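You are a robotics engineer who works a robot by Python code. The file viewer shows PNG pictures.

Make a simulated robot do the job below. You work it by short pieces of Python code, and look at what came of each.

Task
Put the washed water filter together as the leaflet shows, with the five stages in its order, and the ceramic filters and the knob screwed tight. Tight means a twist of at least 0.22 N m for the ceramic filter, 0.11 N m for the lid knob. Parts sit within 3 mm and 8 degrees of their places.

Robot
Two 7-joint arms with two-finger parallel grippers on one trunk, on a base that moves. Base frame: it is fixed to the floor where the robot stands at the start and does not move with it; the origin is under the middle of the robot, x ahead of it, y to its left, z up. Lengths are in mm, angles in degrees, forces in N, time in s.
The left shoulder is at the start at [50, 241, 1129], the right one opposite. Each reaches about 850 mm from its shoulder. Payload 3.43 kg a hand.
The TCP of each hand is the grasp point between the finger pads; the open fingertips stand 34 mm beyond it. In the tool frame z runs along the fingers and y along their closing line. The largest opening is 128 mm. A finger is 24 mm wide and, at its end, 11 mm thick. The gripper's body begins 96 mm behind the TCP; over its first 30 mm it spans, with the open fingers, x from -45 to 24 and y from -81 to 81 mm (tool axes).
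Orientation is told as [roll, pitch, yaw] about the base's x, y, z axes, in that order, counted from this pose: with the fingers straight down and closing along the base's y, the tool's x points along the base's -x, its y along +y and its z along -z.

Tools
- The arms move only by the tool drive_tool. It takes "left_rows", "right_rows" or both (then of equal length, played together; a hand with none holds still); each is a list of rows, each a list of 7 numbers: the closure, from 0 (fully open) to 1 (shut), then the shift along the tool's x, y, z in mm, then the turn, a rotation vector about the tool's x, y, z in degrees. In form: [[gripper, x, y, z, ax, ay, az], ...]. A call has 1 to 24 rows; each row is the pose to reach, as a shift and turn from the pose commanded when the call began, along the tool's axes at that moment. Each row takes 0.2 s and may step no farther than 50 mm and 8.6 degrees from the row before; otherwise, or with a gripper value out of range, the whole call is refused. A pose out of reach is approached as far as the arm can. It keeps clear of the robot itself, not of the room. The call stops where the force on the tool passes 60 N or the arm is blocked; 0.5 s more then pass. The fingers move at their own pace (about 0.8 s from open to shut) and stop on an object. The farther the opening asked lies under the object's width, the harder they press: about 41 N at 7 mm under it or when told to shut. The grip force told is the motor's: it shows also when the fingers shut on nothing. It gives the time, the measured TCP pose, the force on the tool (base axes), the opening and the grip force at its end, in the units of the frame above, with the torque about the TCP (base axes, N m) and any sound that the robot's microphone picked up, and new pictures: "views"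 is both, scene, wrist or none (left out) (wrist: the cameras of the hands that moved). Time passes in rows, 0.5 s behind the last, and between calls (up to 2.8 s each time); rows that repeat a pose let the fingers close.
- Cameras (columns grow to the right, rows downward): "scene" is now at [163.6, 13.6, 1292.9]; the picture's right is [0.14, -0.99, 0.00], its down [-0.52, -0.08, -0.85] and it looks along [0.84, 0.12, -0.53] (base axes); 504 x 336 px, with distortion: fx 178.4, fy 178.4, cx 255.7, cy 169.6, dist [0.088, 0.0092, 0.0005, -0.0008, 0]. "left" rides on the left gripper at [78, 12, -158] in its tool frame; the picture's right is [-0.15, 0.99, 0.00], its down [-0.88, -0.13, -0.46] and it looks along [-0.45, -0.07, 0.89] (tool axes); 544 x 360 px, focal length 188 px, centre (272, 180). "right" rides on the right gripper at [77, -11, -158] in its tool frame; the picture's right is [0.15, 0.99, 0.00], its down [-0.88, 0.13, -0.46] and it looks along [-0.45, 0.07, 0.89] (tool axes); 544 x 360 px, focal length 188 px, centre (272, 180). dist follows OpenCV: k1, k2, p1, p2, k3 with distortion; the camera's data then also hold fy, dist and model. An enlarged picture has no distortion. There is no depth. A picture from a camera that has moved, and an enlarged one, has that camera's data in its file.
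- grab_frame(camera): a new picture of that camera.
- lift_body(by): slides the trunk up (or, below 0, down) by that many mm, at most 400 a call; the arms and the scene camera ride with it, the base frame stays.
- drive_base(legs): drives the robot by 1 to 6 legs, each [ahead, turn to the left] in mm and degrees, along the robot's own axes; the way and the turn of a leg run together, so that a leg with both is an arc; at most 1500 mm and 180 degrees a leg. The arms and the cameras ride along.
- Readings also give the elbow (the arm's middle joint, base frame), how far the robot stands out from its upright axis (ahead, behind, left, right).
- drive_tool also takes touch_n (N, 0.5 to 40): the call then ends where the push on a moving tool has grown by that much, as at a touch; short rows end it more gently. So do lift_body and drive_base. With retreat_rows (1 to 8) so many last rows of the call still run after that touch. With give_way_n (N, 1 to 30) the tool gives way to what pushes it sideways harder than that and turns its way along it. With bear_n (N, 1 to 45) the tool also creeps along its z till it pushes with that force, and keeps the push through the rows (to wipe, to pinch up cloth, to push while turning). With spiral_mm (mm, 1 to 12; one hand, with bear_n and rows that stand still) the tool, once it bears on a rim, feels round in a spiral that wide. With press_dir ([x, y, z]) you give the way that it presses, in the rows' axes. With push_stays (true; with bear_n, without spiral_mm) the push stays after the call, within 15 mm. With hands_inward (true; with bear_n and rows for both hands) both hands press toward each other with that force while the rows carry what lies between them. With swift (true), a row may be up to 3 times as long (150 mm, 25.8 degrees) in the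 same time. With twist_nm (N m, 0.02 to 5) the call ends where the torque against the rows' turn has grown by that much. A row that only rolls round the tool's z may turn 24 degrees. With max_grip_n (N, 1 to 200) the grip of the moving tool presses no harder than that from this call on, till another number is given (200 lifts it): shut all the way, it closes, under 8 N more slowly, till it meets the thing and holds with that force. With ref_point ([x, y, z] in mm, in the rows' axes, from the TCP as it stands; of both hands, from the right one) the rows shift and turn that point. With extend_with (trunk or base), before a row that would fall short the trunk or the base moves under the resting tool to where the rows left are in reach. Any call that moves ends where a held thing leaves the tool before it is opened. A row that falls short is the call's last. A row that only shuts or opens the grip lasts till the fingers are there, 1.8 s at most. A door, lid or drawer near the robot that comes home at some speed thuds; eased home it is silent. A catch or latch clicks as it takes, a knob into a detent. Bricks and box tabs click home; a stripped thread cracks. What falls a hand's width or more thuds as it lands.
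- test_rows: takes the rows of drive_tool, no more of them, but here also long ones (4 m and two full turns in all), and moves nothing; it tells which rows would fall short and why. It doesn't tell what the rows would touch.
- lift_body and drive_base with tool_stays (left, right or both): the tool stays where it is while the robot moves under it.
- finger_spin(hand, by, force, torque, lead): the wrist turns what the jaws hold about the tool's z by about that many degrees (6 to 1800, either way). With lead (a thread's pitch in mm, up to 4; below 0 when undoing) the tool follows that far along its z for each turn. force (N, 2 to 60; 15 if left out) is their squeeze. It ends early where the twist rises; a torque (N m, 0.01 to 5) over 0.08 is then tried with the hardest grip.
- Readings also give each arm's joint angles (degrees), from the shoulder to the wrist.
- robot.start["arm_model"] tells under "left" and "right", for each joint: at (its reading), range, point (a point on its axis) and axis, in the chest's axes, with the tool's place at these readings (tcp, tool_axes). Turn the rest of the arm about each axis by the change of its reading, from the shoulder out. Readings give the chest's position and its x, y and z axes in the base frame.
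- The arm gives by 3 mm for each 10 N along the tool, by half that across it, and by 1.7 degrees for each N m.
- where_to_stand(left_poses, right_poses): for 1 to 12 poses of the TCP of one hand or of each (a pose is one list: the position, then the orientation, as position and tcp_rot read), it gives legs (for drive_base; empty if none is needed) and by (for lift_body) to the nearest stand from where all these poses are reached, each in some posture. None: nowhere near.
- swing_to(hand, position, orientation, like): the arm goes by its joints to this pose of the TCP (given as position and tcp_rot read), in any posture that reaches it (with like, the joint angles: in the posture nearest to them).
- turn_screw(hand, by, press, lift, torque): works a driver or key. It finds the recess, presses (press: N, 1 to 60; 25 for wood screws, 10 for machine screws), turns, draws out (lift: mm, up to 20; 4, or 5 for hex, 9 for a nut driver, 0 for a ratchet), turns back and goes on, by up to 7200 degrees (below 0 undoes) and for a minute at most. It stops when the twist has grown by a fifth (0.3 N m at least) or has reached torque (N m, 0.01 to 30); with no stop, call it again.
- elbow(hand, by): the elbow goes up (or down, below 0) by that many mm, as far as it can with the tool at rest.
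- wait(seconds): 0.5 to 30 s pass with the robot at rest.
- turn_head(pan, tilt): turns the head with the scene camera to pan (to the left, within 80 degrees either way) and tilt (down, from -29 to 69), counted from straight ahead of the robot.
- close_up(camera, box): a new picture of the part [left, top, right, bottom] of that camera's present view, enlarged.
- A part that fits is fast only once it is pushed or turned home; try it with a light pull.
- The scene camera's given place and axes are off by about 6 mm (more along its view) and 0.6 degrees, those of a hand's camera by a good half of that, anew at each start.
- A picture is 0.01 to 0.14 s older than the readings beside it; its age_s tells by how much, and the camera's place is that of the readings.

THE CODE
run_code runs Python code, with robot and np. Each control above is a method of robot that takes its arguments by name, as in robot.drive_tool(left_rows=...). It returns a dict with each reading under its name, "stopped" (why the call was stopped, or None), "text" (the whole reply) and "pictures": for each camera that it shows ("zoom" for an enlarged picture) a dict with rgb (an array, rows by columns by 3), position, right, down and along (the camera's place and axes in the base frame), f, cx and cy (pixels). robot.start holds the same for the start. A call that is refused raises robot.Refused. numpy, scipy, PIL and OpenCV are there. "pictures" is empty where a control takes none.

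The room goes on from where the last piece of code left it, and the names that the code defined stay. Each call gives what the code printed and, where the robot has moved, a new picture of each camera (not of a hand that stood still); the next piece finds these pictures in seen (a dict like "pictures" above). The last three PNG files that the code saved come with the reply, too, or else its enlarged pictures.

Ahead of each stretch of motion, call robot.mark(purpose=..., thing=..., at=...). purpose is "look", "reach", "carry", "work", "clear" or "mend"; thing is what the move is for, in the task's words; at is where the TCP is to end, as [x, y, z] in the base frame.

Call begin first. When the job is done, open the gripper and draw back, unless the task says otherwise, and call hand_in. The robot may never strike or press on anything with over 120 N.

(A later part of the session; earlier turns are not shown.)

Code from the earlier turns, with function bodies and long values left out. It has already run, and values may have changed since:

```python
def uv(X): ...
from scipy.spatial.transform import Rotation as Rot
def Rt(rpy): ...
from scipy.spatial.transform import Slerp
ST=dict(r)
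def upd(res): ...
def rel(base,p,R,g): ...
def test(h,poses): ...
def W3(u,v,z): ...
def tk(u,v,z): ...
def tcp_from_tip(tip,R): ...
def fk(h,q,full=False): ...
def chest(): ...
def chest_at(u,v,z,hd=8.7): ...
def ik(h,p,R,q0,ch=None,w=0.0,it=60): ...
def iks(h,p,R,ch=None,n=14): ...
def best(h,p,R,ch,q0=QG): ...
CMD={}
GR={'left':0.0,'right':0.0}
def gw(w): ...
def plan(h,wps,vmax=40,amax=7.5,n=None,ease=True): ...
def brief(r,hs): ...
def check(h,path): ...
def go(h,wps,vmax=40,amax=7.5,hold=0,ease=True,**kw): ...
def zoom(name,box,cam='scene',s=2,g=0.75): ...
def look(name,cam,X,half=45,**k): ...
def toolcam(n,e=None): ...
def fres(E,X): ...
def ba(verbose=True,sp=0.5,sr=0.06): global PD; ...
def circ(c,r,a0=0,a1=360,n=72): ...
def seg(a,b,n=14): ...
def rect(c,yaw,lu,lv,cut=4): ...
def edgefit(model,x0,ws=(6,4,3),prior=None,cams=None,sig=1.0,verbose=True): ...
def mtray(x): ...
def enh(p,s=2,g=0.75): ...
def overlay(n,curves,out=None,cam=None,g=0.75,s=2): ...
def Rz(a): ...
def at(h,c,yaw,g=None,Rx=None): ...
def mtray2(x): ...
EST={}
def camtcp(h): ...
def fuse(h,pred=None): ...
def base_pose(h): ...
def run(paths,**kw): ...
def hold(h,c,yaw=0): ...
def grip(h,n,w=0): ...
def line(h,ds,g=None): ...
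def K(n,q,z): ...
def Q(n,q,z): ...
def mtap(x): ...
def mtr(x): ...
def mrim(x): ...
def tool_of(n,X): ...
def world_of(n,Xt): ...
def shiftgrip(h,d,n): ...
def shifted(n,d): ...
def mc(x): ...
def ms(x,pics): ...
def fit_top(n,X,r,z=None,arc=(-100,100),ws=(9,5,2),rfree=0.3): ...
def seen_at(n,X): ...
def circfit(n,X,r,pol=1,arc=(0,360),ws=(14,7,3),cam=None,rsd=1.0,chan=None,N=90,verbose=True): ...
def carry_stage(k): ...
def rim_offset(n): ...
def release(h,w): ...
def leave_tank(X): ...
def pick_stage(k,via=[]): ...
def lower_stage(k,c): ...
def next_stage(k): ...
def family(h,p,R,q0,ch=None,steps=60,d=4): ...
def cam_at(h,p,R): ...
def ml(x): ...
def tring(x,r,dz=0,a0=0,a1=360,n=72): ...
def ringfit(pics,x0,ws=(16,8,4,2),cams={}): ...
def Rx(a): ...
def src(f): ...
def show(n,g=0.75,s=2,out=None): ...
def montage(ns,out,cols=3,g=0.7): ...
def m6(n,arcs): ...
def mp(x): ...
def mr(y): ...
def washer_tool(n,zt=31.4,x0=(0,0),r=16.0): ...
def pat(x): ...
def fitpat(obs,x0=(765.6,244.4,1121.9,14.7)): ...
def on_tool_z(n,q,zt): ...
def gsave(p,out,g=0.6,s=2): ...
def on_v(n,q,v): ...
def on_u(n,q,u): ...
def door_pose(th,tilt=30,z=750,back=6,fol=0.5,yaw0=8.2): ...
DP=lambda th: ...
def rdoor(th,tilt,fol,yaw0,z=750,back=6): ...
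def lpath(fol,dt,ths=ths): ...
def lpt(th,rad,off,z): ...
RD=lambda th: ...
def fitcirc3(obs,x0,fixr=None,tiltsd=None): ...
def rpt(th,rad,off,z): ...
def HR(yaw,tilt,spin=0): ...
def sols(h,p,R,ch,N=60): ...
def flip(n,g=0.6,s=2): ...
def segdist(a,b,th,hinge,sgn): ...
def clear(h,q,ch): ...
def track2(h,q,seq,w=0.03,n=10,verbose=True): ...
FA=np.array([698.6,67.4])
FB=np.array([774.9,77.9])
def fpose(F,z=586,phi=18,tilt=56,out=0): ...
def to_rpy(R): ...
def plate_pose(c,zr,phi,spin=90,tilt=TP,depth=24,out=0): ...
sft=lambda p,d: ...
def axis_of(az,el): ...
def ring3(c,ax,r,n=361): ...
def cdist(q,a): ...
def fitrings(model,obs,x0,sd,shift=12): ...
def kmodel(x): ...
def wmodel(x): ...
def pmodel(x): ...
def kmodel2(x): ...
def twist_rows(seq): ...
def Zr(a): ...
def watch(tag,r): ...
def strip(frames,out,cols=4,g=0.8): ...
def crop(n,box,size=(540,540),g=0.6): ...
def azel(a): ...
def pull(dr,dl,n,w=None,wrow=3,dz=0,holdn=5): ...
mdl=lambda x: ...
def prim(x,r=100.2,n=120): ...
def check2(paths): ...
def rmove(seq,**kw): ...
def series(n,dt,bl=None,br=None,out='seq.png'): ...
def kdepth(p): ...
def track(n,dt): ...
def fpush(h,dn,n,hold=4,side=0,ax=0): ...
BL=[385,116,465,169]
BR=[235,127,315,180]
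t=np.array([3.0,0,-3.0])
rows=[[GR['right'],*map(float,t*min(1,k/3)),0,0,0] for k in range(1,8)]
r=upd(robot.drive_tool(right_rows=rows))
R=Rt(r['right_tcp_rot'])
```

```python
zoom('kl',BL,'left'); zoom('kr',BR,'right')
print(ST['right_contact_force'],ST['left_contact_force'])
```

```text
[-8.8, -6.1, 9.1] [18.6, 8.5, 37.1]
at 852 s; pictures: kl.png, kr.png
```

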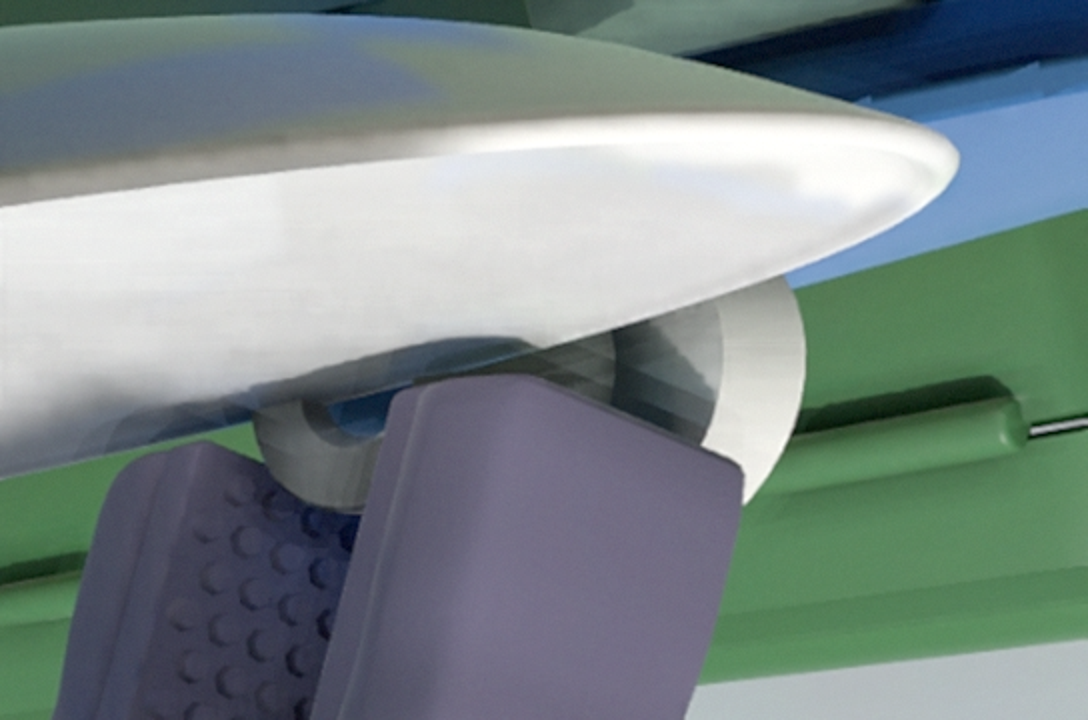

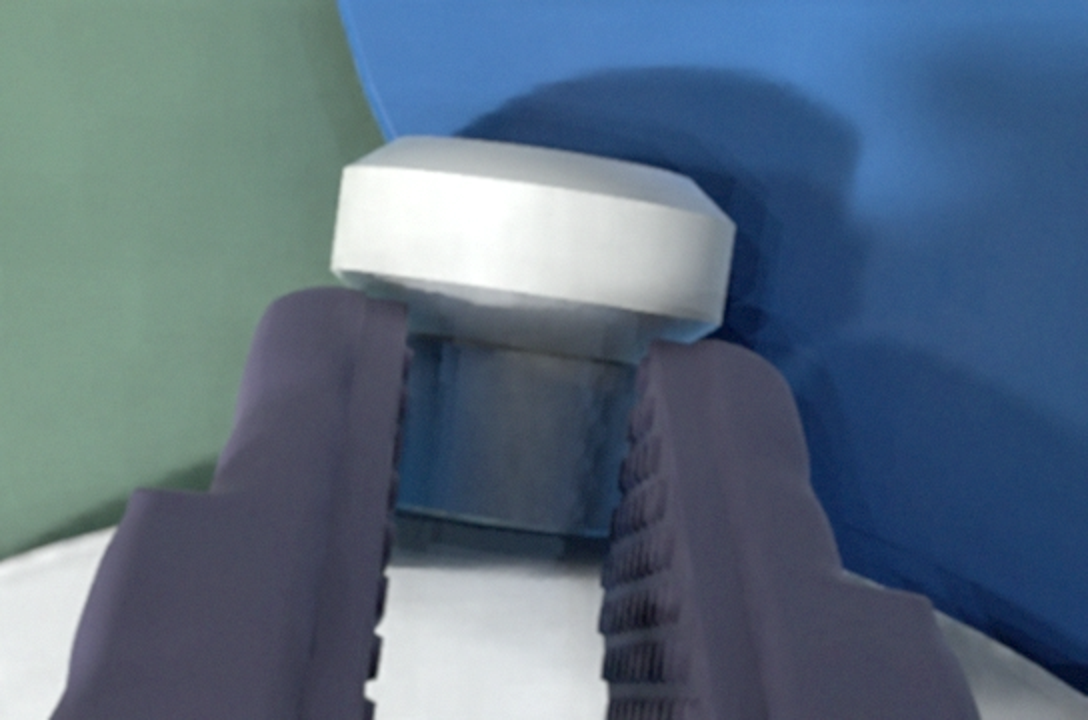

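```python
EST.clear(); CMD.clear(); fuse('left'); fuse('right')
obs=[('kr','B',[(345,167),(420,167),(520,180),(620,197),(700,213),(733,226)]),('kr','A',[(333,268),(420,274),(520,287),(620,305),(700,322)]),('kr','J',[(420,336),(520,345),(630,362)]),('kr','C',[(400,511),(480,523),(600,536)])]
obs=[(a,b,np.array(c,float)) for a,b,c in obs]
xk2=fitrings(kmodel2,obs,[800,-62,932,19,5,8.2,4.3,17.7,10.9],[10,10,10,10,10,.2,.2,.2,.2],shift=0.1)
obs2=obs+[('kl','A',np.array([(718,300),(722,360),(712,430)],float)),('kl','B',np.array([(785,278),(804,350),(790,440),(750,500)],float)),('kl','C',np.array([(254,415),(268,470),(310,505),(350,512)],float)),('kl','J',np.array([(614,335),(614,390)],float))]
xk=fitrings(kmodel2,obs2,xk2,[10,10,10,10,10,.2,.2,.2,.2],shift=30)
for x in (xk2,xk):
    p,R=EST['right']; c=W3(*x[:3]); ax=axis_of(x[3],x[4]); print('head in tool',(R.T@(c-p)).round(1),'axis in tool',(R.T@ax).round(2))
f=robot.grab_frame(camera='right')['pictures']['right']; gsave(f,'fr.png')
f=robot.grab_frame(camera='left')['pictures']['left']; gsave(f,'fl.png')
```

```text
left est [630.3  -9.5 941.2] uv [622.5 -99.3 941.2] read-est [-0.2 -0.1 -0.1] cam-est [0.1 0.1 0.1]
right est [783.9  43.2 969.5] uv [782.1 -69.  969.5] read-est [-0.5  0.5 -0.3] cam-est [ 0.4 -0.3  0.2]
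[810.2 -59.7 940.5  16.7  11.2   8.1   4.3  17.7  10.9] {'kr': [0.0, -0.0]} rms 0.87
[811.5 -62.  936.7  17.    8.8   7.9   4.2  18.1  10.8] {'kl': [3.0, -17.0], 'kr': [-25.0, -3.0]} rms 0.68
head in tool [12.5 -0.6 39.5] axis in tool [0.96 0.01 0.29]
head in tool [11.2  2.  43.1] axis in tool [0.94 0.   0.33]
at 852 s; pictures: fr.png, fl.png
```

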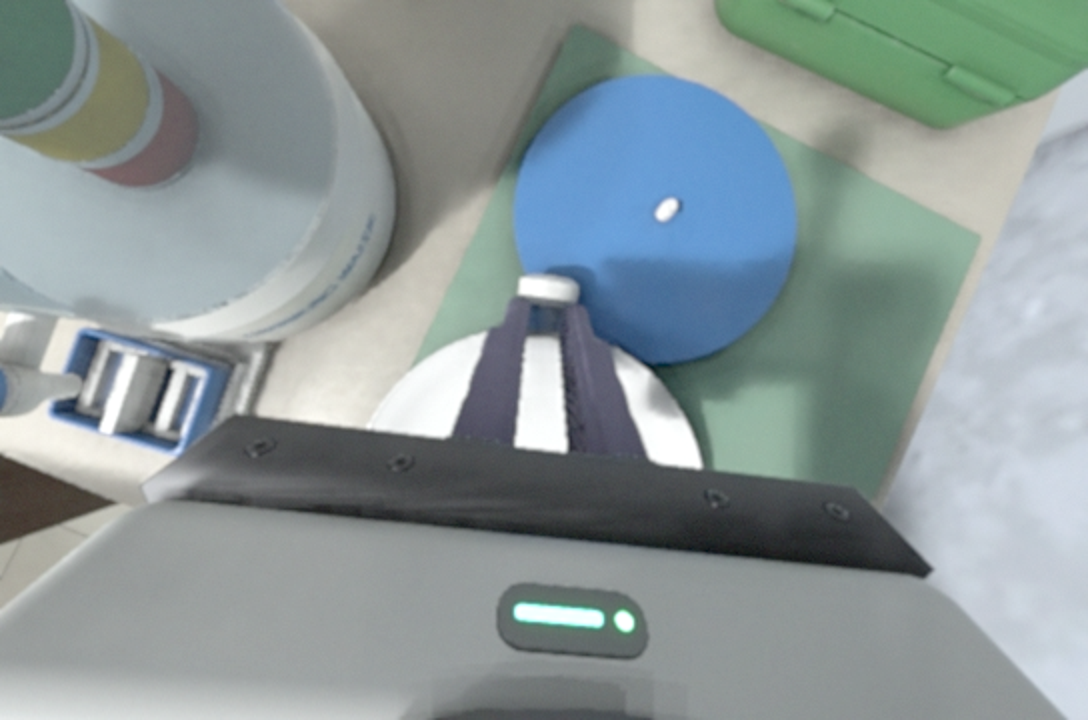

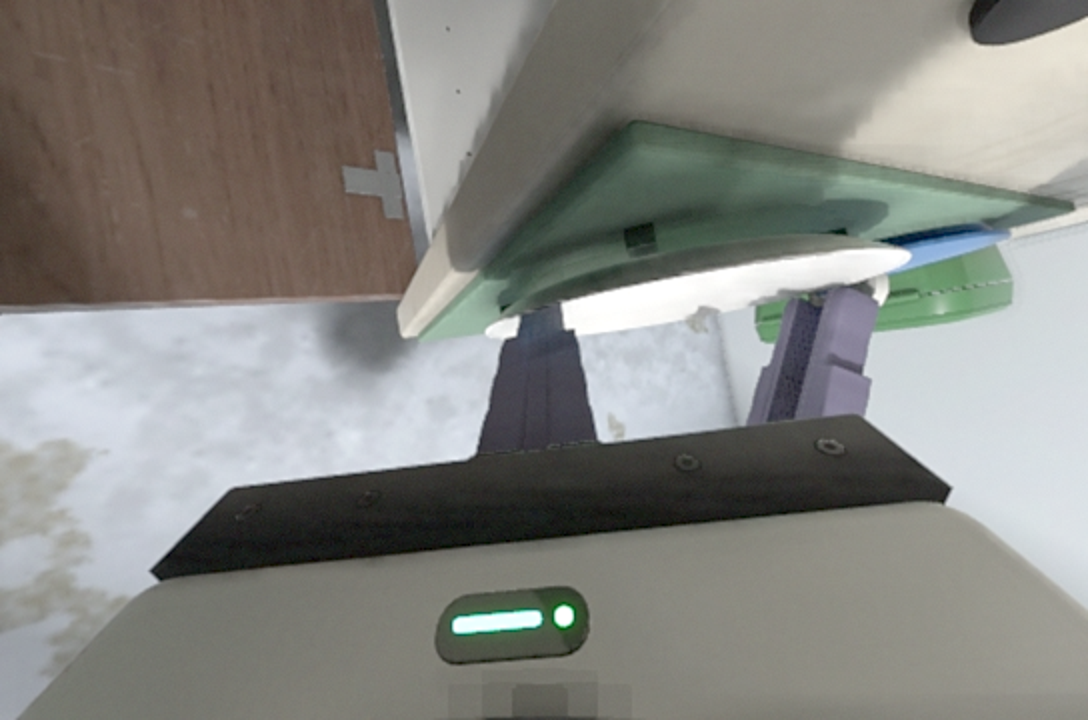

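```python
robot.mark(purpose='mend',thing='dinner plate drawn off the lid knob',at=W3(586,-106,941).round().tolist())
Rl=EST['left'][1]; d=W3(-30,-5,0)-W3(0,0,0)
rows=[]
for k in range(1,14):
    s=min(1,k/10); up=18*min(1,k/5)
    rows.append([1.0,*map(float,Rl.T@(d*s+np.array([0,0,up]))),0,0,0])
r=upd(robot.drive_tool(left_rows=rows)); brief(r,['left','right'])
zoom('kl',[385,110,475,170],'left'); zoom('kr',[225,122,325,188],'right')
```

```text
left pos [613.8, -19.1, 944.4] uv [ 604.8 -106.5  944.4] rot [2.4, -62.4, -54.4] F [-0.8, -0.9, 7.3] T [-0.18, -0.05, -0.02] w 0.0 gf 31.0 q [ 83.  -8. -86.  75.  49. -38.  37.]
right pos [787.3, 42.9, 963.1] uv [785.4 -69.8 963.1] rot [-0.3, 28.3, -154.7] F [0.3, 0.1, 0.2] T [0.06, -0.01, 0.0] w 13.4 gf 0.0 q [ 114.   32. -119.   60.  -68.   60.    7.]
t 853.7 stopped: stopped in row 5 (right hand): the held thing left the tool; the commanded pose is now the measured one ["left joints allow a turn about the tool's z of: [120.0, -100.0]", 'stops so far: 2, the hardest at 61 N', 'stopped in row 5 (right hand): the held thing left the tool; the commanded pose is now the measured one']
at 854 s; pictures: scene, right, left, kl.png, kr.png
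```

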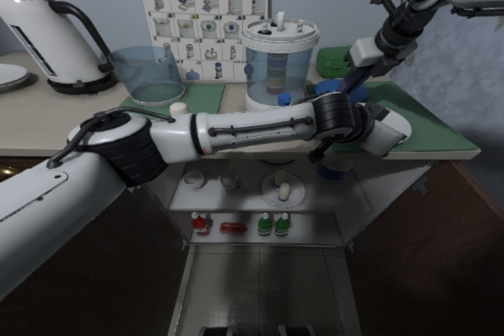

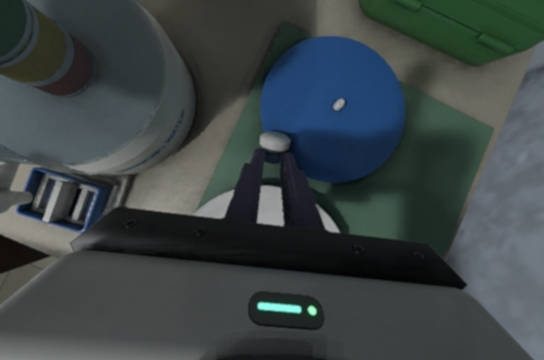

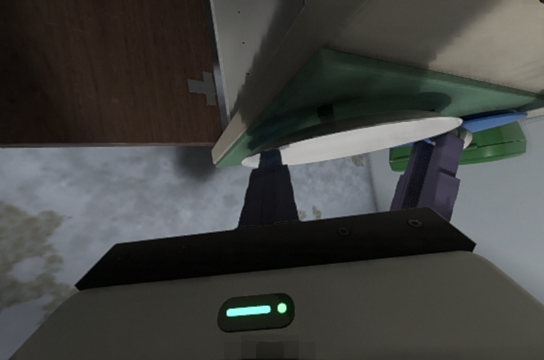

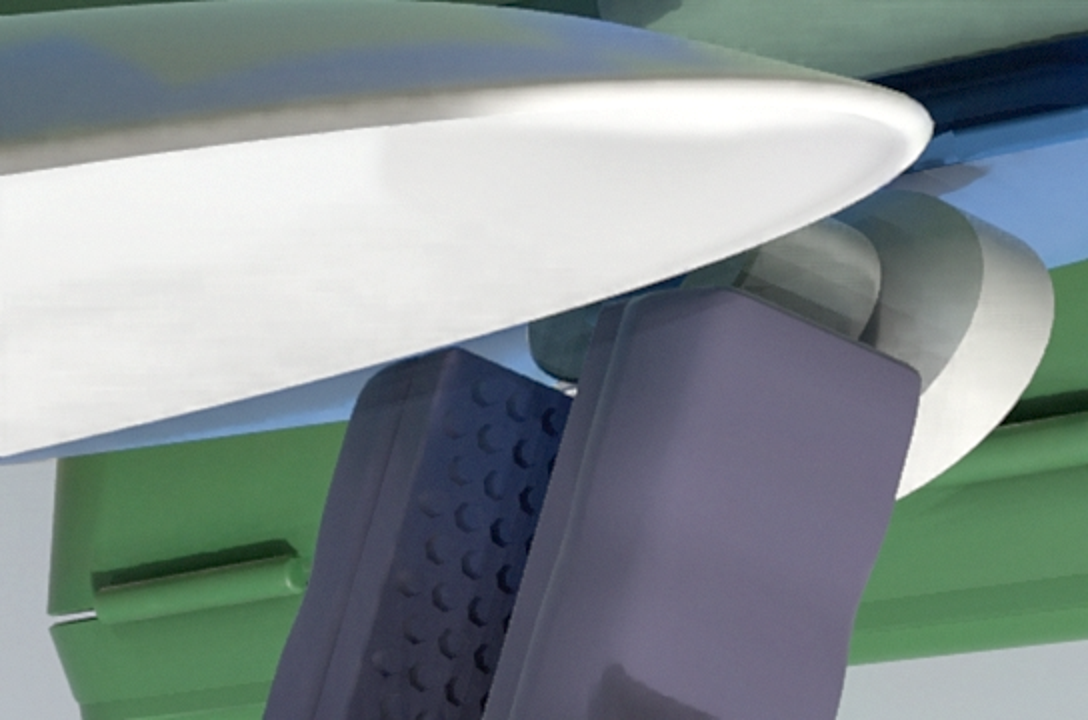

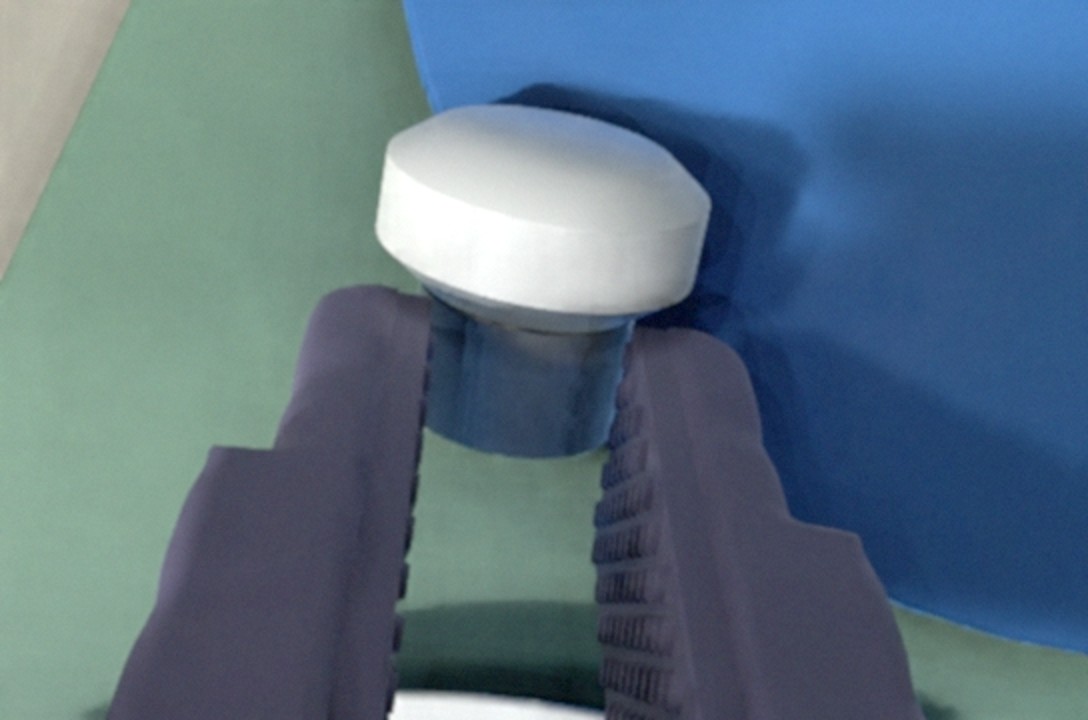

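```python
EST.clear(); CMD.clear(); fuse('left'); fuse('right')
zoom('kl',[400,110,490,170],'left'); zoom('kr',[225,122,325,188],'right')
obs=[('kr','B',[(387,152),(410,185),(480,215),(580,233),(660,230),(710,208)]),('kr','A',[(376,228),(405,265),(480,298),(570,314),(650,311),(695,288)]),('kr','J',[(435,297),(490,322),(560,332),(610,328)]),('kr','C',[(428,428),(480,450),(540,457),(600,448)])]
obs=[(a,b,np.array(c,float)) for a,b,c in obs]
xk2=fitrings(kmodel2,obs,[808,-62,930,19,35,8.2,4.3,17.7,10.9],[10,10,10,10,10,.2,.2,.2,.2],shift=0.1)
p,R=EST['right']; c=W3(*xk2[:3]); ax=axis_of(xk2[3],xk2[4]); print('head in tool',(R.T@(c-p)).round(1),'axis in tool',(R.T@ax).round(2))
M=kmodel2(xk2); print({k:M[k][:,2].min().round(1) for k in M})
overlay('kr',[M[k][::6] for k in 'ABJC'],'o2.png')
```

```text
left est [614.2 -19.  944.7] uv [ 605.2 -106.4  944.7] read-est [-0.4 -0.1 -0.3] cam-est [0.3 0.1 0.3]
right est [787.3  43.9 963.5] uv [785.5 -68.9 963.5] read-est [ 0.  -1.  -0.4] cam-est [-0.   0.7  0.3]
[813.1 -58.8 936.6  15.4  16.2   7.6   4.3  17.7  11. ] {'kr': [0.0, -0.0]} rms 6.53
head in tool [13.1 -1.4 37.6] axis in tool [0.98 0.03 0.21]
{'A': np.float64(921.2), 'B': np.float64(923.4), 'J': np.float64(924.9), 'C': np.float64(921.1)}
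at 854 s; pictures: kl.png, kr.png, o2.png
```

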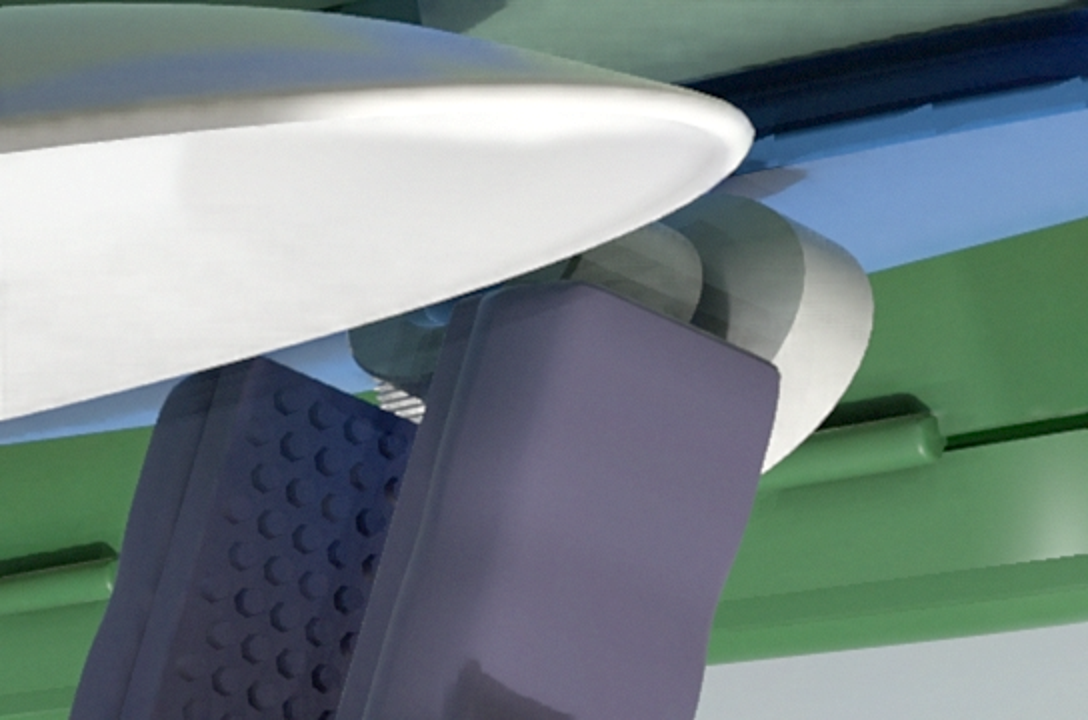

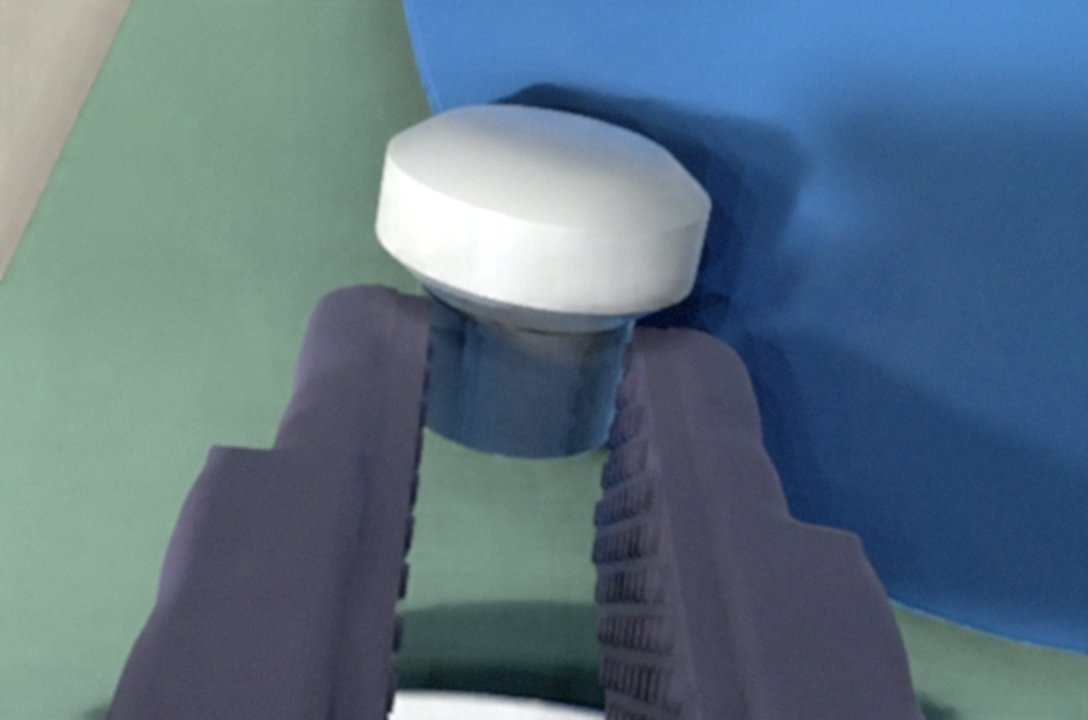

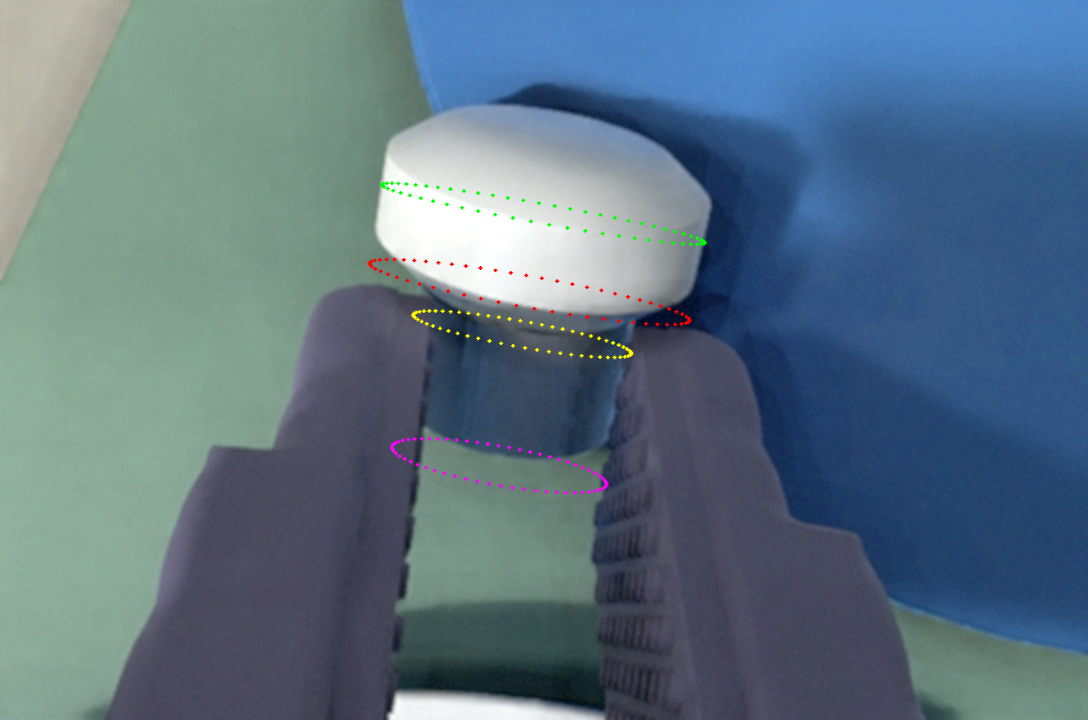

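```python
for x0 in ([814,-60,937,19,36],[813,-60,934,19,38],[816,-60,938,19,33]):
    xk2=fitrings(kmodel2,obs,x0+[8.2,4.3,17.7,10.9],[10,10,10,10,10,.2,.2,.2,.2],shift=0.1)
obs2=obs+[('kl','A',np.array([(770,210),(800,245),(802,295),(780,355)],float)),('kl','B',np.array([(850,245),(872,300),(860,370),(815,430),(770,468)],float)),('kl','J',np.array([(680,235),(701,275),(693,320)],float))]
xk=fitrings(kmodel2,obs2,xk2,[10,10,10,10,10,.2,.2,.2,.2],shift=30)
M=kmodel2(xk2); print({k:M[k][:,2].min().round(1) for k in M})
overlay('kr',[M[k][::6] for k in 'ABJC'],'o2.png'); overlay('kl',[M[k][::6] for k in 'ABJC'],'o1.png')
```

```text
[817.3 -57.7 936.6  17.5  32.6   8.    4.2  17.7  10.9] {'kr': [-0.0, -0.0]} rms 0.5
[815.7 -58.  937.   15.   -4.6   8.4   4.2  17.5   9.6] {'kr': [-0.0, 0.0]} rms 1.63
[817.3 -57.7 936.6  17.5  32.5   7.9   4.2  17.7  10.9] {'kr': [-0.0, -0.0]} rms 0.5
[815.6 -57.7 935.3  17.1  30.7   7.8   4.1  17.6  10.9] {'kl': [7.0, -11.0], 'kr': [8.0, -15.0]} rms 0.65
{'A': np.float64(923.1), 'B': np.float64(927.3), 'J': np.float64(925.1), 'C': np.float64(917.8)}
at 854 s; pictures: o2.png, o1.png
```

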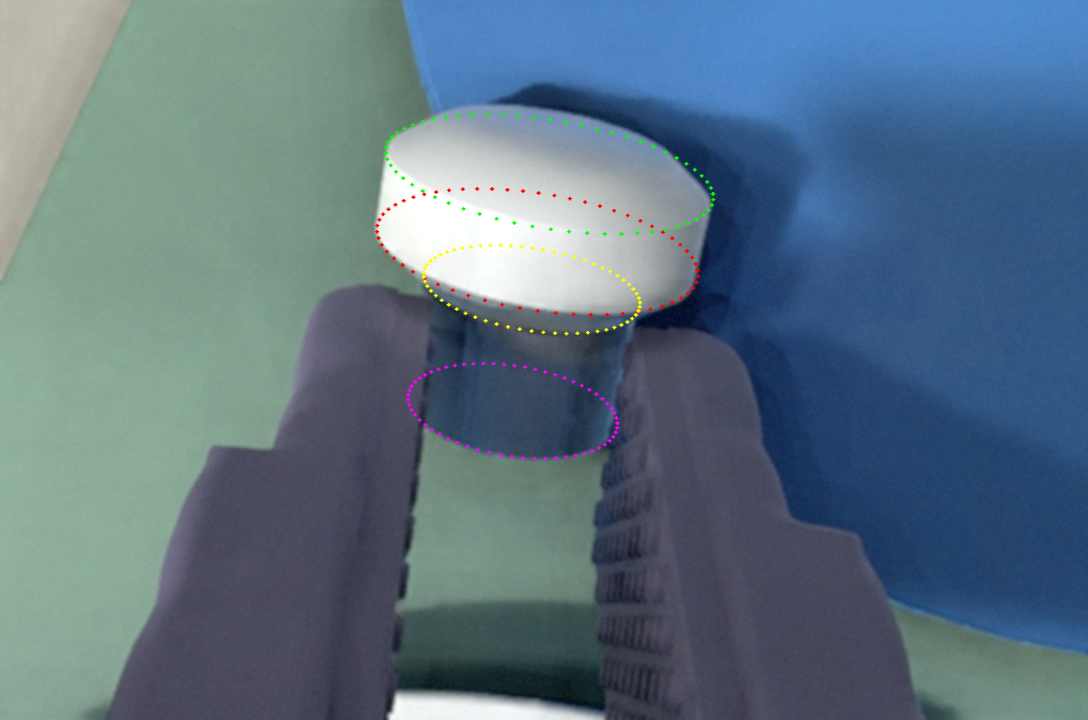

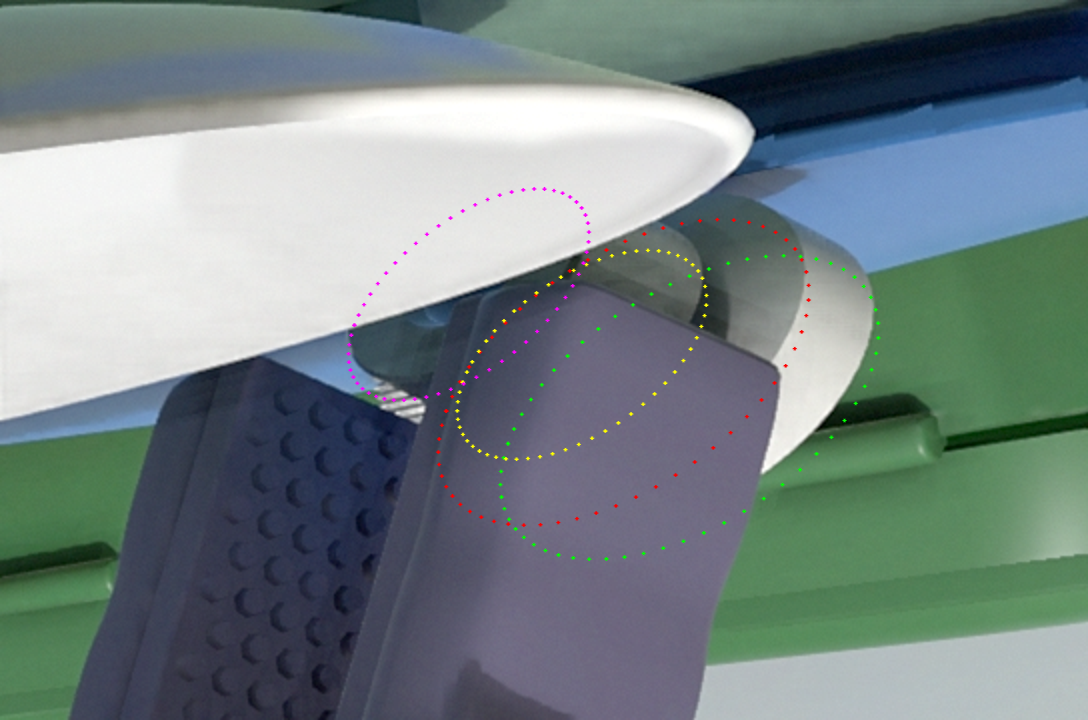

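```python
p,R=EST['right']; pl,Rl=EST['left']
robot.mark(purpose='clear',thing='lid knob; dinner plate to the edge',at=(p-R[:,2]*90).round().tolist())
GR['left']=1.0
pr=plan('right',[(p-R[:,2]*1,R,gw(24)),(p-R[:,2]*25,R,gw(30)),(p-R[:,2]*90+W3(0,-25,0),R,gw(45))],vmax=25,n=9)
plf=plan('left',[(pl+W3(-22,0,-6),Rl,1.0)],n=9)
r=run({'right':pr,'left':plf})
f=robot.grab_frame(camera='right')['pictures']['right']; gsave(f,'fr.png')
f=robot.grab_frame(camera='left')['pictures']['left']; gsave(f,'fl.png')
zoom('s1',[300,80,440,173])
```

```text
right pos [754.2, 1.7, 1041.3] uv [ 746.7 -105.9 1041.3] rot [-0.2, 28.3, -154.6] F [-0.5, -0.5, -0.7] T [0.0, -0.03, -0.04] w 44.9 gf 0.0 q [ 124.   40. -117.   66.  -68.   69.    6.]
left pos [594.0, -20.3, 937.2] uv [ 585.  -104.8  937.2] rot [2.5, -62.1, -54.3] F [2.5, 1.2, 8.0] T [-0.2, -0.16, 0.09] w 0.0 gf 31.3 q [ 82.  -8. -86.  80.  44. -41.  42.]
t 856.4 stopped: None ["left joints allow a turn about the tool's z of: [120.0, -90.0]", "right joints allow a turn about the tool's z of: [170.0, -180.0]", 'stops so far: 2, the hardest at 61 N']
right est [ 753.2    1.4 1042.3] uv [ 745.7 -106.  1042.3] read-est [ 1.   0.3 -1. ] cam-est [0.  1.1 0.1]
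left est [593.5 -21.5 938.6] uv [ 584.4 -105.9  938.6] read-est [ 0.5  1.2 -1.4] cam-est [ 1.1 -0.   0.9]
at 856 s; pictures: scene, right, left, fr.png, fl.png, s1.png
```

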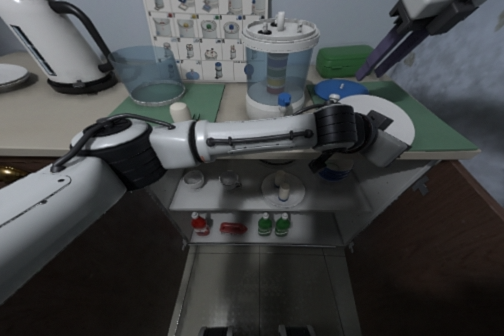

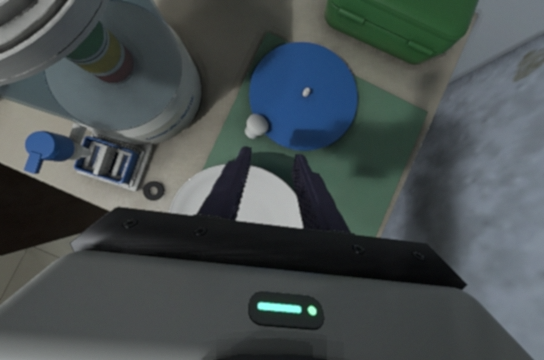

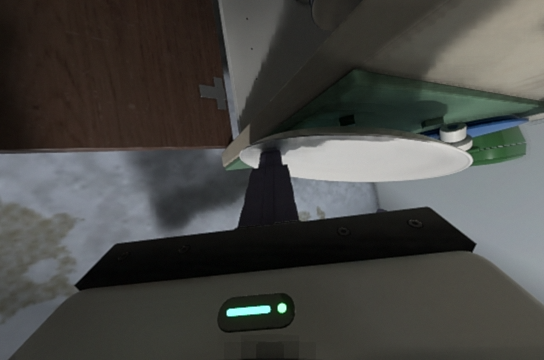

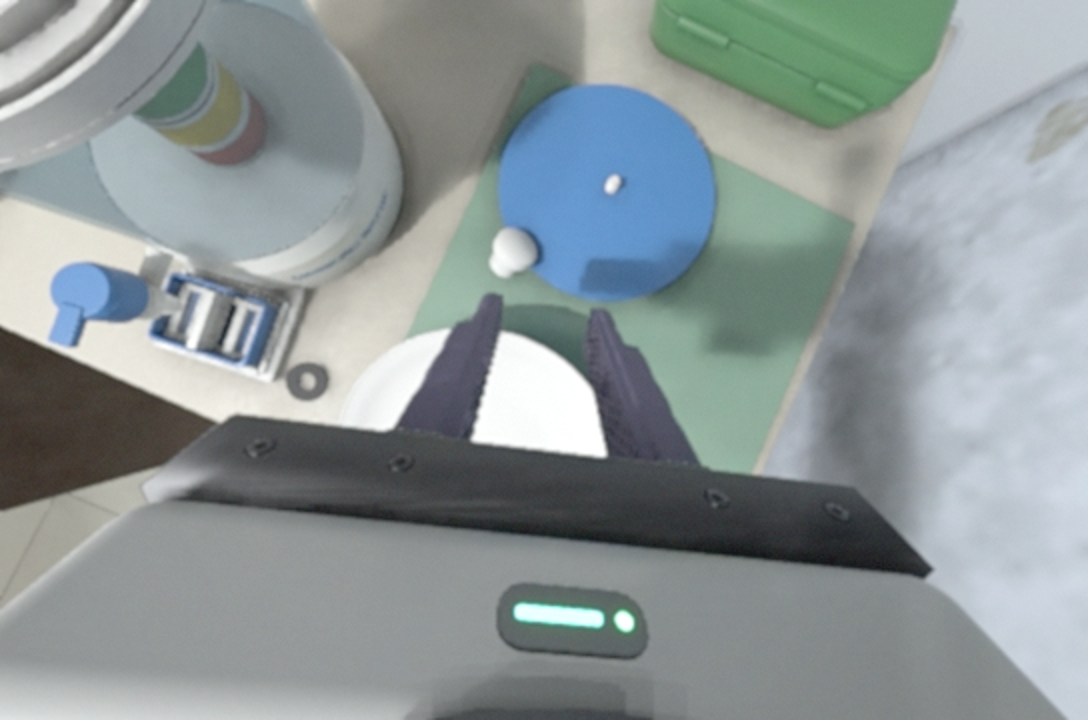

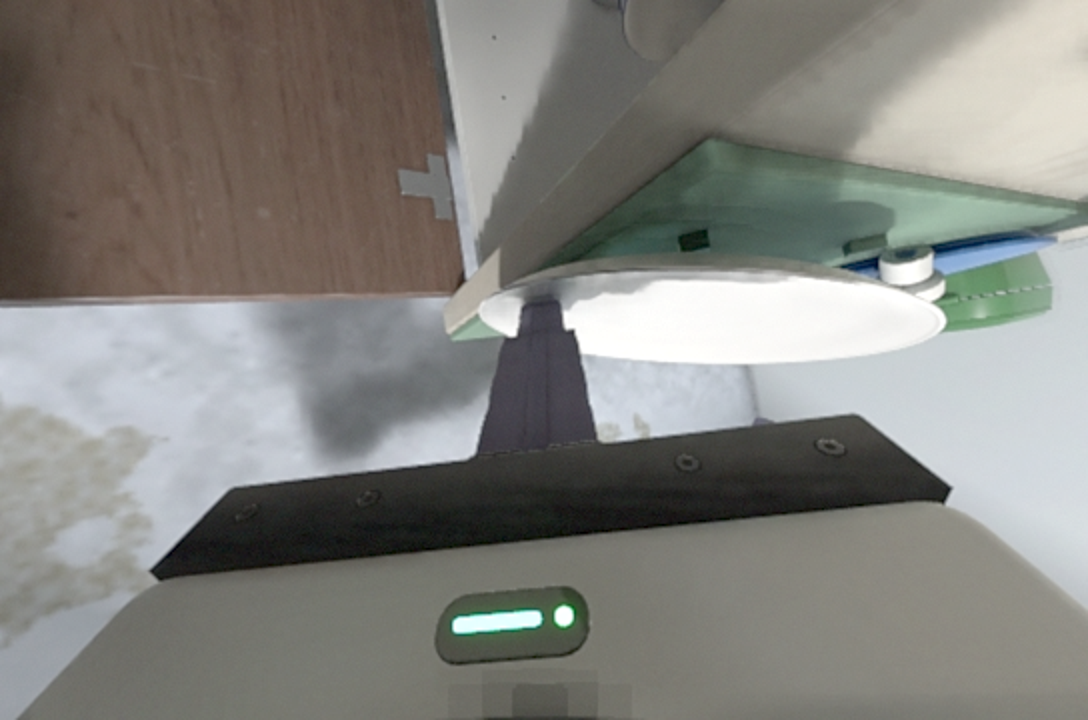

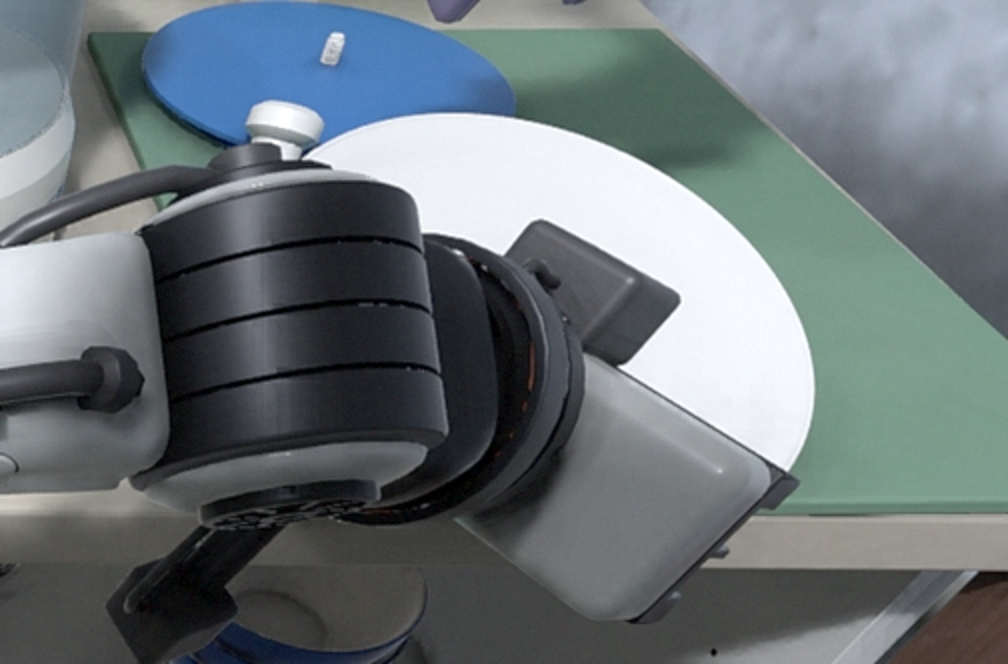

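```python
ch=chest(); print(uv(ch[0]))
def fp(F,z=590,phi=2,tilt=45,out=0,spin=180,dz=0):
    R=HR(phi,tilt,spin); return W3(F[0],F[1],z+dz)-R[:,2]*(8+out),R
qr=np.array(ST['right_joint angles']); p,R=EST['right']
for phi,tilt in [(2,45),(10,45),(15,50),(10,40)]:
    print(phi,tilt)
    seq=[(p,R,ch),(W3(620,-170,1040),HR(10,30,180),ch),(W3(510,-140,950),HR(15,30,180),ch),(W3(500,-20,760),HR(phi+5,35,180),ch),(*fp(FA,590,phi,tilt,out=90),ch),(*fp(FA,590,phi,tilt),ch),(*fp(FB,590,phi,tilt),ch)]
    q=track2('right',qr,seq)
```

```text
[  92.   188.  1072.3]
2 45
   [ 620. -170. 1040.] err 0.0 marg 31 jump 5 door,wall [172  34] el [ 265. -333. 1130.] [116.0, 69.0, -91.0, 100.0, -88.0, 84.0, 23.0]
   [ 510. -140.  950.] err 0.0 marg 13 jump 3 door,wall [146   5] el [ 176. -362. 1080.] [100.0, 88.0, -82.0, 131.0, -92.0, 77.0, 30.0]
   [500. -20. 760.] err 0.0 marg 2 jump 7 door,wall [56  6] el [ 283. -322. 1001.] [62.0, 64.0, -90.0, 139.0, -152.0, 73.0, 78.0]
   [629.  65. 659.] err 12.7 marg 0 jump 8 door,wall [15 55] el [ 414. -185.  994.] [76.0, 29.0, -120.0, 101.0, -164.0, 62.0, 109.0]
   [693.  67. 596.] err 9.1 marg 0 jump 3 door,wall [ 90 188] el [ 421. -139.  960.] [70.0, 20.0, -121.0, 76.0, -164.0, 47.0, 109.0]
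   [769.  78. 596.] err 3.7 marg 0 jump 3 door,wall [ 85 228] el [419. -94. 932.] [64.0, 12.0, -109.0, 51.0, -155.0, 36.0, 88.0]
10 45
   [ 620. -170. 1040.] err 0.0 marg 31 jump 5 door,wall [172  34] el [ 265. -333. 1130.] [116.0, 69.0, -91.0, 100.0, -88.0, 84.0, 23.0]
   [ 510. -140.  950.] err 0.0 marg 13 jump 3 door,wall [146   5] el [ 176. -362. 1080.] [100.0, 88.0, -82.0, 131.0, -92.0, 77.0, 30.0]
   [500. -20. 760.] err 0.0 marg 3 jump 7 door,wall [57  6] el [ 265. -332. 1007.] [61.0, 68.0, -89.0, 138.0, -149.0, 65.0, 68.0]
   [630.  55. 659.] err 47.3 marg 0 jump 9 door,wall [-5 43] el [ 373. -228.  957.] [64.0, 38.0, -105.0, 103.0, -164.0, 55.0, 90.0]
   [693.  66. 596.] err 45.1 marg 0 jump 5 door,wall [ 44 148] el [ 410. -162.  954.] [68.0, 24.0, -117.0, 77.0, -164.0, 40.0, 100.0]
   [769.  77. 596.] err 28.3 marg 0 jump 4 door,wall [ 67 208] el [ 407. -116.  919.] [60.0, 16.0, -99.0, 53.0, -156.0, 30.0, 73.0]
15 50
   [ 620. -170. 1040.] err 0.0 marg 31 jump 5 door,wall [172  34] el [ 265. -333. 1130.] [116.0, 69.0, -91.0, 100.0, -88.0, 84.0, 23.0]
   [ 510. -140.  950.] err 0.0 marg 13 jump 3 door,wall [146   5] el [ 176. -362. 1080.] [100.0, 88.0, -82.0, 131.0, -92.0, 77.0, 30.0]
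   [500. -20. 760.] err 0.0 marg 4 jump 6 door,wall [59  6] el [ 255. -337. 1012.] [60.0, 70.0, -88.0, 138.0, -146.0, 60.0, 61.0]
   [626.  48. 653.] err 105.3 marg 0 jump 10 door,wall [-57  37] el [ 220. -191.  804.] [12.0, 29.0, -39.0, 104.0, -164.0, 51.0, 36.0]
   [693.  66. 595.] err 100.9 marg 0 jump 9 door,wall [  1 204] el [243. -98. 781.] [15.0, 10.0, -27.0, 78.0, -164.0, 39.0, 15.0]
   [769.  76. 595.] err 85.7 marg 0 jump 5 door,wall [ 48 232] el [ 362. -122.  862.] [44.0, 17.0, -68.0, 54.0, -164.0, 27.0, 49.0]
10 40
   [ 620. -170. 1040.] err 0.0 marg 31 jump 5 door,wall [172  34] el [ 265. -333. 1130.] [116.0, 69.0, -91.0, 100.0, -88.0, 84.0, 23.0]
   [ 510. -140.  950.] err 0.0 marg 13 jump 3 door,wall [146   5] el [ 176. -362. 1080.] [100.0, 88.0, -82.0, 131.0, -92.0, 77.0, 30.0]
   [500. -20. 760.] err 0.0 marg 3 jump 7 door,wall [57  6] el [ 265. -332. 1007.] [61.0, 68.0, -89.0, 138.0, -149.0, 65.0, 68.0]
   [637.  56. 665.] err 0.0 marg 4 jump 4 door,wall [-3 44] el [ 353. -228.  923.] [54.0, 38.0, -87.0, 101.0, -160.0, 58.0, 71.0]
   [694.  66. 596.] err 0.0 marg 3 jump 3 door,wall [ -1 144] el [ 376. -174.  904.] [54.0, 27.0, -90.0, 76.0, -160.0, 44.0, 70.0]
   [770.  77. 596.] err 0.0 marg 5 jump 3 door,wall [ 34 198] el [ 411. -108.  923.] [61.0, 14.0, -97.0, 50.0, -143.0, 32.0, 59.0]
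at 856 s; pictures: none, as the robot has not moved
```

```python
def links(h,q,ch):
    c,Rc=ch; t,Ro,P,A=fk(h,q,True); U=np.array([uv(c+Rc@x) for x in P]); return U[1],U[3],U[5],uv(c+Rc@t)
def cdist_counter(a,b):
    s=np.linspace(0,1,30)[:,None]; X=a+(b-a)*s
    du=np.maximum(580-X[:,0],0); dz=np.maximum(np.maximum(866-X[:,2],X[:,2]-908),0); return np.hypot(du,dz).min()
def track3(h,q,seq,w=0.03,n=10):
    q=np.array(q,float)
    for (p0_,R0_,ch0),(p1,R1,ch1) in zip(seq[:-1],seq[1:]):
        sl=Slerp([0,1],Rot.from_matrix(np.array([R0_,R1]))); E=[];M=[];J=[];Cc=[];K=[]
        for s in np.linspace(0,1,n+1)[1:]:
            ch_=(ch0[0]+(ch1[0]-ch0[0])*s,ch1[1])
            qn,e,m,el=ik(h,p0_+(p1-p0_)*s,sl(s).as_matrix(),q,ch_,w=w); J.append(np.abs(qn-q).max()); q=qn; E.append(e);M.append(m);Cc.append(clear(h,q,ch_))
            S_,El,Wr,Tc=links(h,q,ch_); K.append([cdist_counter(El,Wr),cdist_counter(Wr,Wr+(Tc-Wr)*0.6),cdist_counter(Tc,Tc+(Tc-Wr)*0.15)])
        print('  ',uv(p1).round(),'err',round(max(E),1),'marg',round(min(M)),'jump',round(max(J)),'door,wall',np.min(Cc,0),'counter',np.min(K,0).round(),'el',uv(el).round(),'wr',Wr.round(),q.round().tolist())
    return q
for phi,tilt,spin in [(10,56,180),(15,56,180),(15,62,180)]:
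    print(phi,tilt,spin)
    p0,R0=fp((690,-250),967,-10,tilt,spin=spin,dz=40)
    q0,e,m,el=ik('right',p0,R0,[110,70,-90,110,90,-50,-150],ch,w=0.03); print(q0.round(),e,m,uv(el))
    seq=[(p0,R0,ch),(W3(500,-230,1000),HR(-20,tilt,spin),ch),(W3(480,-130,850),HR(-10,tilt,spin),ch),(W3(520,10,690),HR(5,tilt,spin),ch),(*fp(FA,590,phi,tilt,out=70,spin=spin),ch),(*fp(FA,590,phi,tilt,spin=spin),ch),(*fp(FB,590,phi,tilt,spin=spin),ch)]
    q=track3('right',q0,seq)
```

```text
10 56 180
[ 106.   78.  -95.  109.   57.  -58. -130.] 0.0001808662895291838 35.480744951219165 [ 227.5 -351.2 1093.6]
   [ 500. -230. 1000.] err 35.3 marg 0 jump 4 door,wall [145   4] counter [257. 154.  76.] el [  95. -359. 1076.] wr [ 325. -175. 1135.] [92.0, 103.0, -75.0, 144.0, 53.0, -76.0, -113.0]
   [ 480. -130.  850.] err 170.6 marg 0 jump 6 door,wall [65  4] counter [262. 143.  44.] el [ 158. -363. 1066.] wr [ 323. -135.  960.] [56.0, 91.0, -89.0, 144.0, 2.0, -73.0, -85.0]
   [520.  10. 690.] err 122.1 marg 0 jump 5 door,wall [-38   7] counter [259. 147.  81.] el [ 253. -288.  901.] wr [325.  -7. 822.] [31.0, 53.0, -85.0, 126.0, -22.0, -69.0, -89.0]
   [635.  56. 634.] err 0.0 marg 20 jump 3 door,wall [-56  84] counter [171. 161. 188.] el [ 305. -224.  870.] wr [442.  22. 766.] [37.0, 38.0, -81.0, 97.0, -15.0, -51.0, -95.0]
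   [692.  66. 594.] err 0.0 marg 49 jump 2 door,wall [-38 147] counter [160. 161. 236.] el [ 330. -179.  857.] wr [499.  32. 726.] [40.0, 28.0, -80.0, 77.0, -15.0, -40.0, -93.0]
   [768.  77. 594.] err 0.0 marg 40 jump 3 door,wall [ 12 193] counter [117. 140. 272.] el [ 369. -122.  869.] wr [576.  43. 726.] [47.0, 17.0, -81.0, 54.0, -9.0, -29.0, -97.0]
15 56 180
[ 106.   78.  -95.  109.   57.  -58. -130.] 0.0001808662895291838 35.480744951219165 [ 227.5 -351.2 1093.6]
   [ 500. -230. 1000.] err 35.3 marg 0 jump 4 door,wall [145   4] counter [257. 154.  76.] el [  95. -359. 1076.] wr [ 325. -175. 1135.] [92.0, 103.0, -75.0, 144.0, 53.0, -76.0, -113.0]
   [ 480. -130.  850.] err 170.6 marg 0 jump 6 door,wall [65  4] counter [262. 143.  44.] el [ 158. -363. 1066.] wr [ 323. -135.  960.] [56.0, 91.0, -89.0, 144.0, 2.0, -73.0, -85.0]
   [520.  10. 690.] err 122.1 marg 0 jump 5 door,wall [-38   7] counter [259. 147.  81.] el [ 253. -288.  901.] wr [325.  -7. 822.] [31.0, 53.0, -85.0, 126.0, -22.0, -69.0, -89.0]
   [636.  51. 634.] err 0.0 marg 20 jump 3 door,wall [-52  83] counter [167. 158. 188.] el [ 304. -238.  881.] wr [447.   0. 766.] [39.0, 41.0, -82.0, 97.0, -14.0, -44.0, -96.0]
   [692.  66. 594.] err 0.0 marg 49 jump 2 door,wall [-46 133] counter [157. 158. 236.] el [ 330. -189.  864.] wr [503.  15. 726.] [41.0, 30.0, -82.0, 77.0, -15.0, -34.0, -95.0]
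   [768.  76. 594.] err 0.0 marg 42 jump 3 door,wall [  3 183] counter [114. 140. 272.] el [ 371. -132.  876.] wr [580.  26. 726.] [48.0, 19.0, -83.0, 54.0, -8.0, -23.0, -98.0]
15 62 180
[ 103.   81.  -95.  112.   47.  -53. -124.] 0.00014398163236936494 31.64921375785572 [ 215.3 -354.8 1086.5]
   [ 500. -230. 1000.] err 83.7 marg 0 jump 4 door,wall [145   4] counter [244. 146.  79.] el [  76. -356. 1080.] wr [ 322. -187. 1116.] [88.0, 107.0, -76.0, 144.0, 43.0, -71.0, -107.0]
   [ 480. -130.  850.] err 190.7 marg 0 jump 6 door,wall [47  4] counter [270. 149.  45.] el [ 163. -362. 1060.] wr [ 306. -130.  934.] [51.0, 90.0, -92.0, 144.0, -13.0, -75.0, -80.0]
   [520.  10. 690.] err 109.3 marg 0 jump 5 door,wall [-48   8] counter [275. 156.  81.] el [ 238. -286.  890.] wr [312.  -8. 801.] [26.0, 53.0, -83.0, 124.0, -33.0, -68.0, -85.0]
   [632.  50. 627.] err 0.0 marg 23 jump 3 door,wall [-65  85] counter [197. 185. 189.] el [ 285. -235.  864.] wr [431.  -4. 737.] [33.0, 40.0, -79.0, 95.0, -29.0, -41.0, -88.0]
   [692.  66. 594.] err 0.0 marg 51 jump 2 door,wall [-51 136] counter [182. 185. 243.] el [ 314. -185.  848.] wr [490.  12. 704.] [36.0, 29.0, -78.0, 75.0, -31.0, -32.0, -85.0]
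   [768.  76. 594.] err 0.0 marg 41 jump 3 door,wall [  4 187] counter [139. 162. 272.] el [ 355. -127.  856.] wr [567.  22. 704.] [43.0, 18.0, -77.0, 52.0, -30.0, -21.0, -84.0]
at 856 s; pictures: none, as the robot has not moved
```

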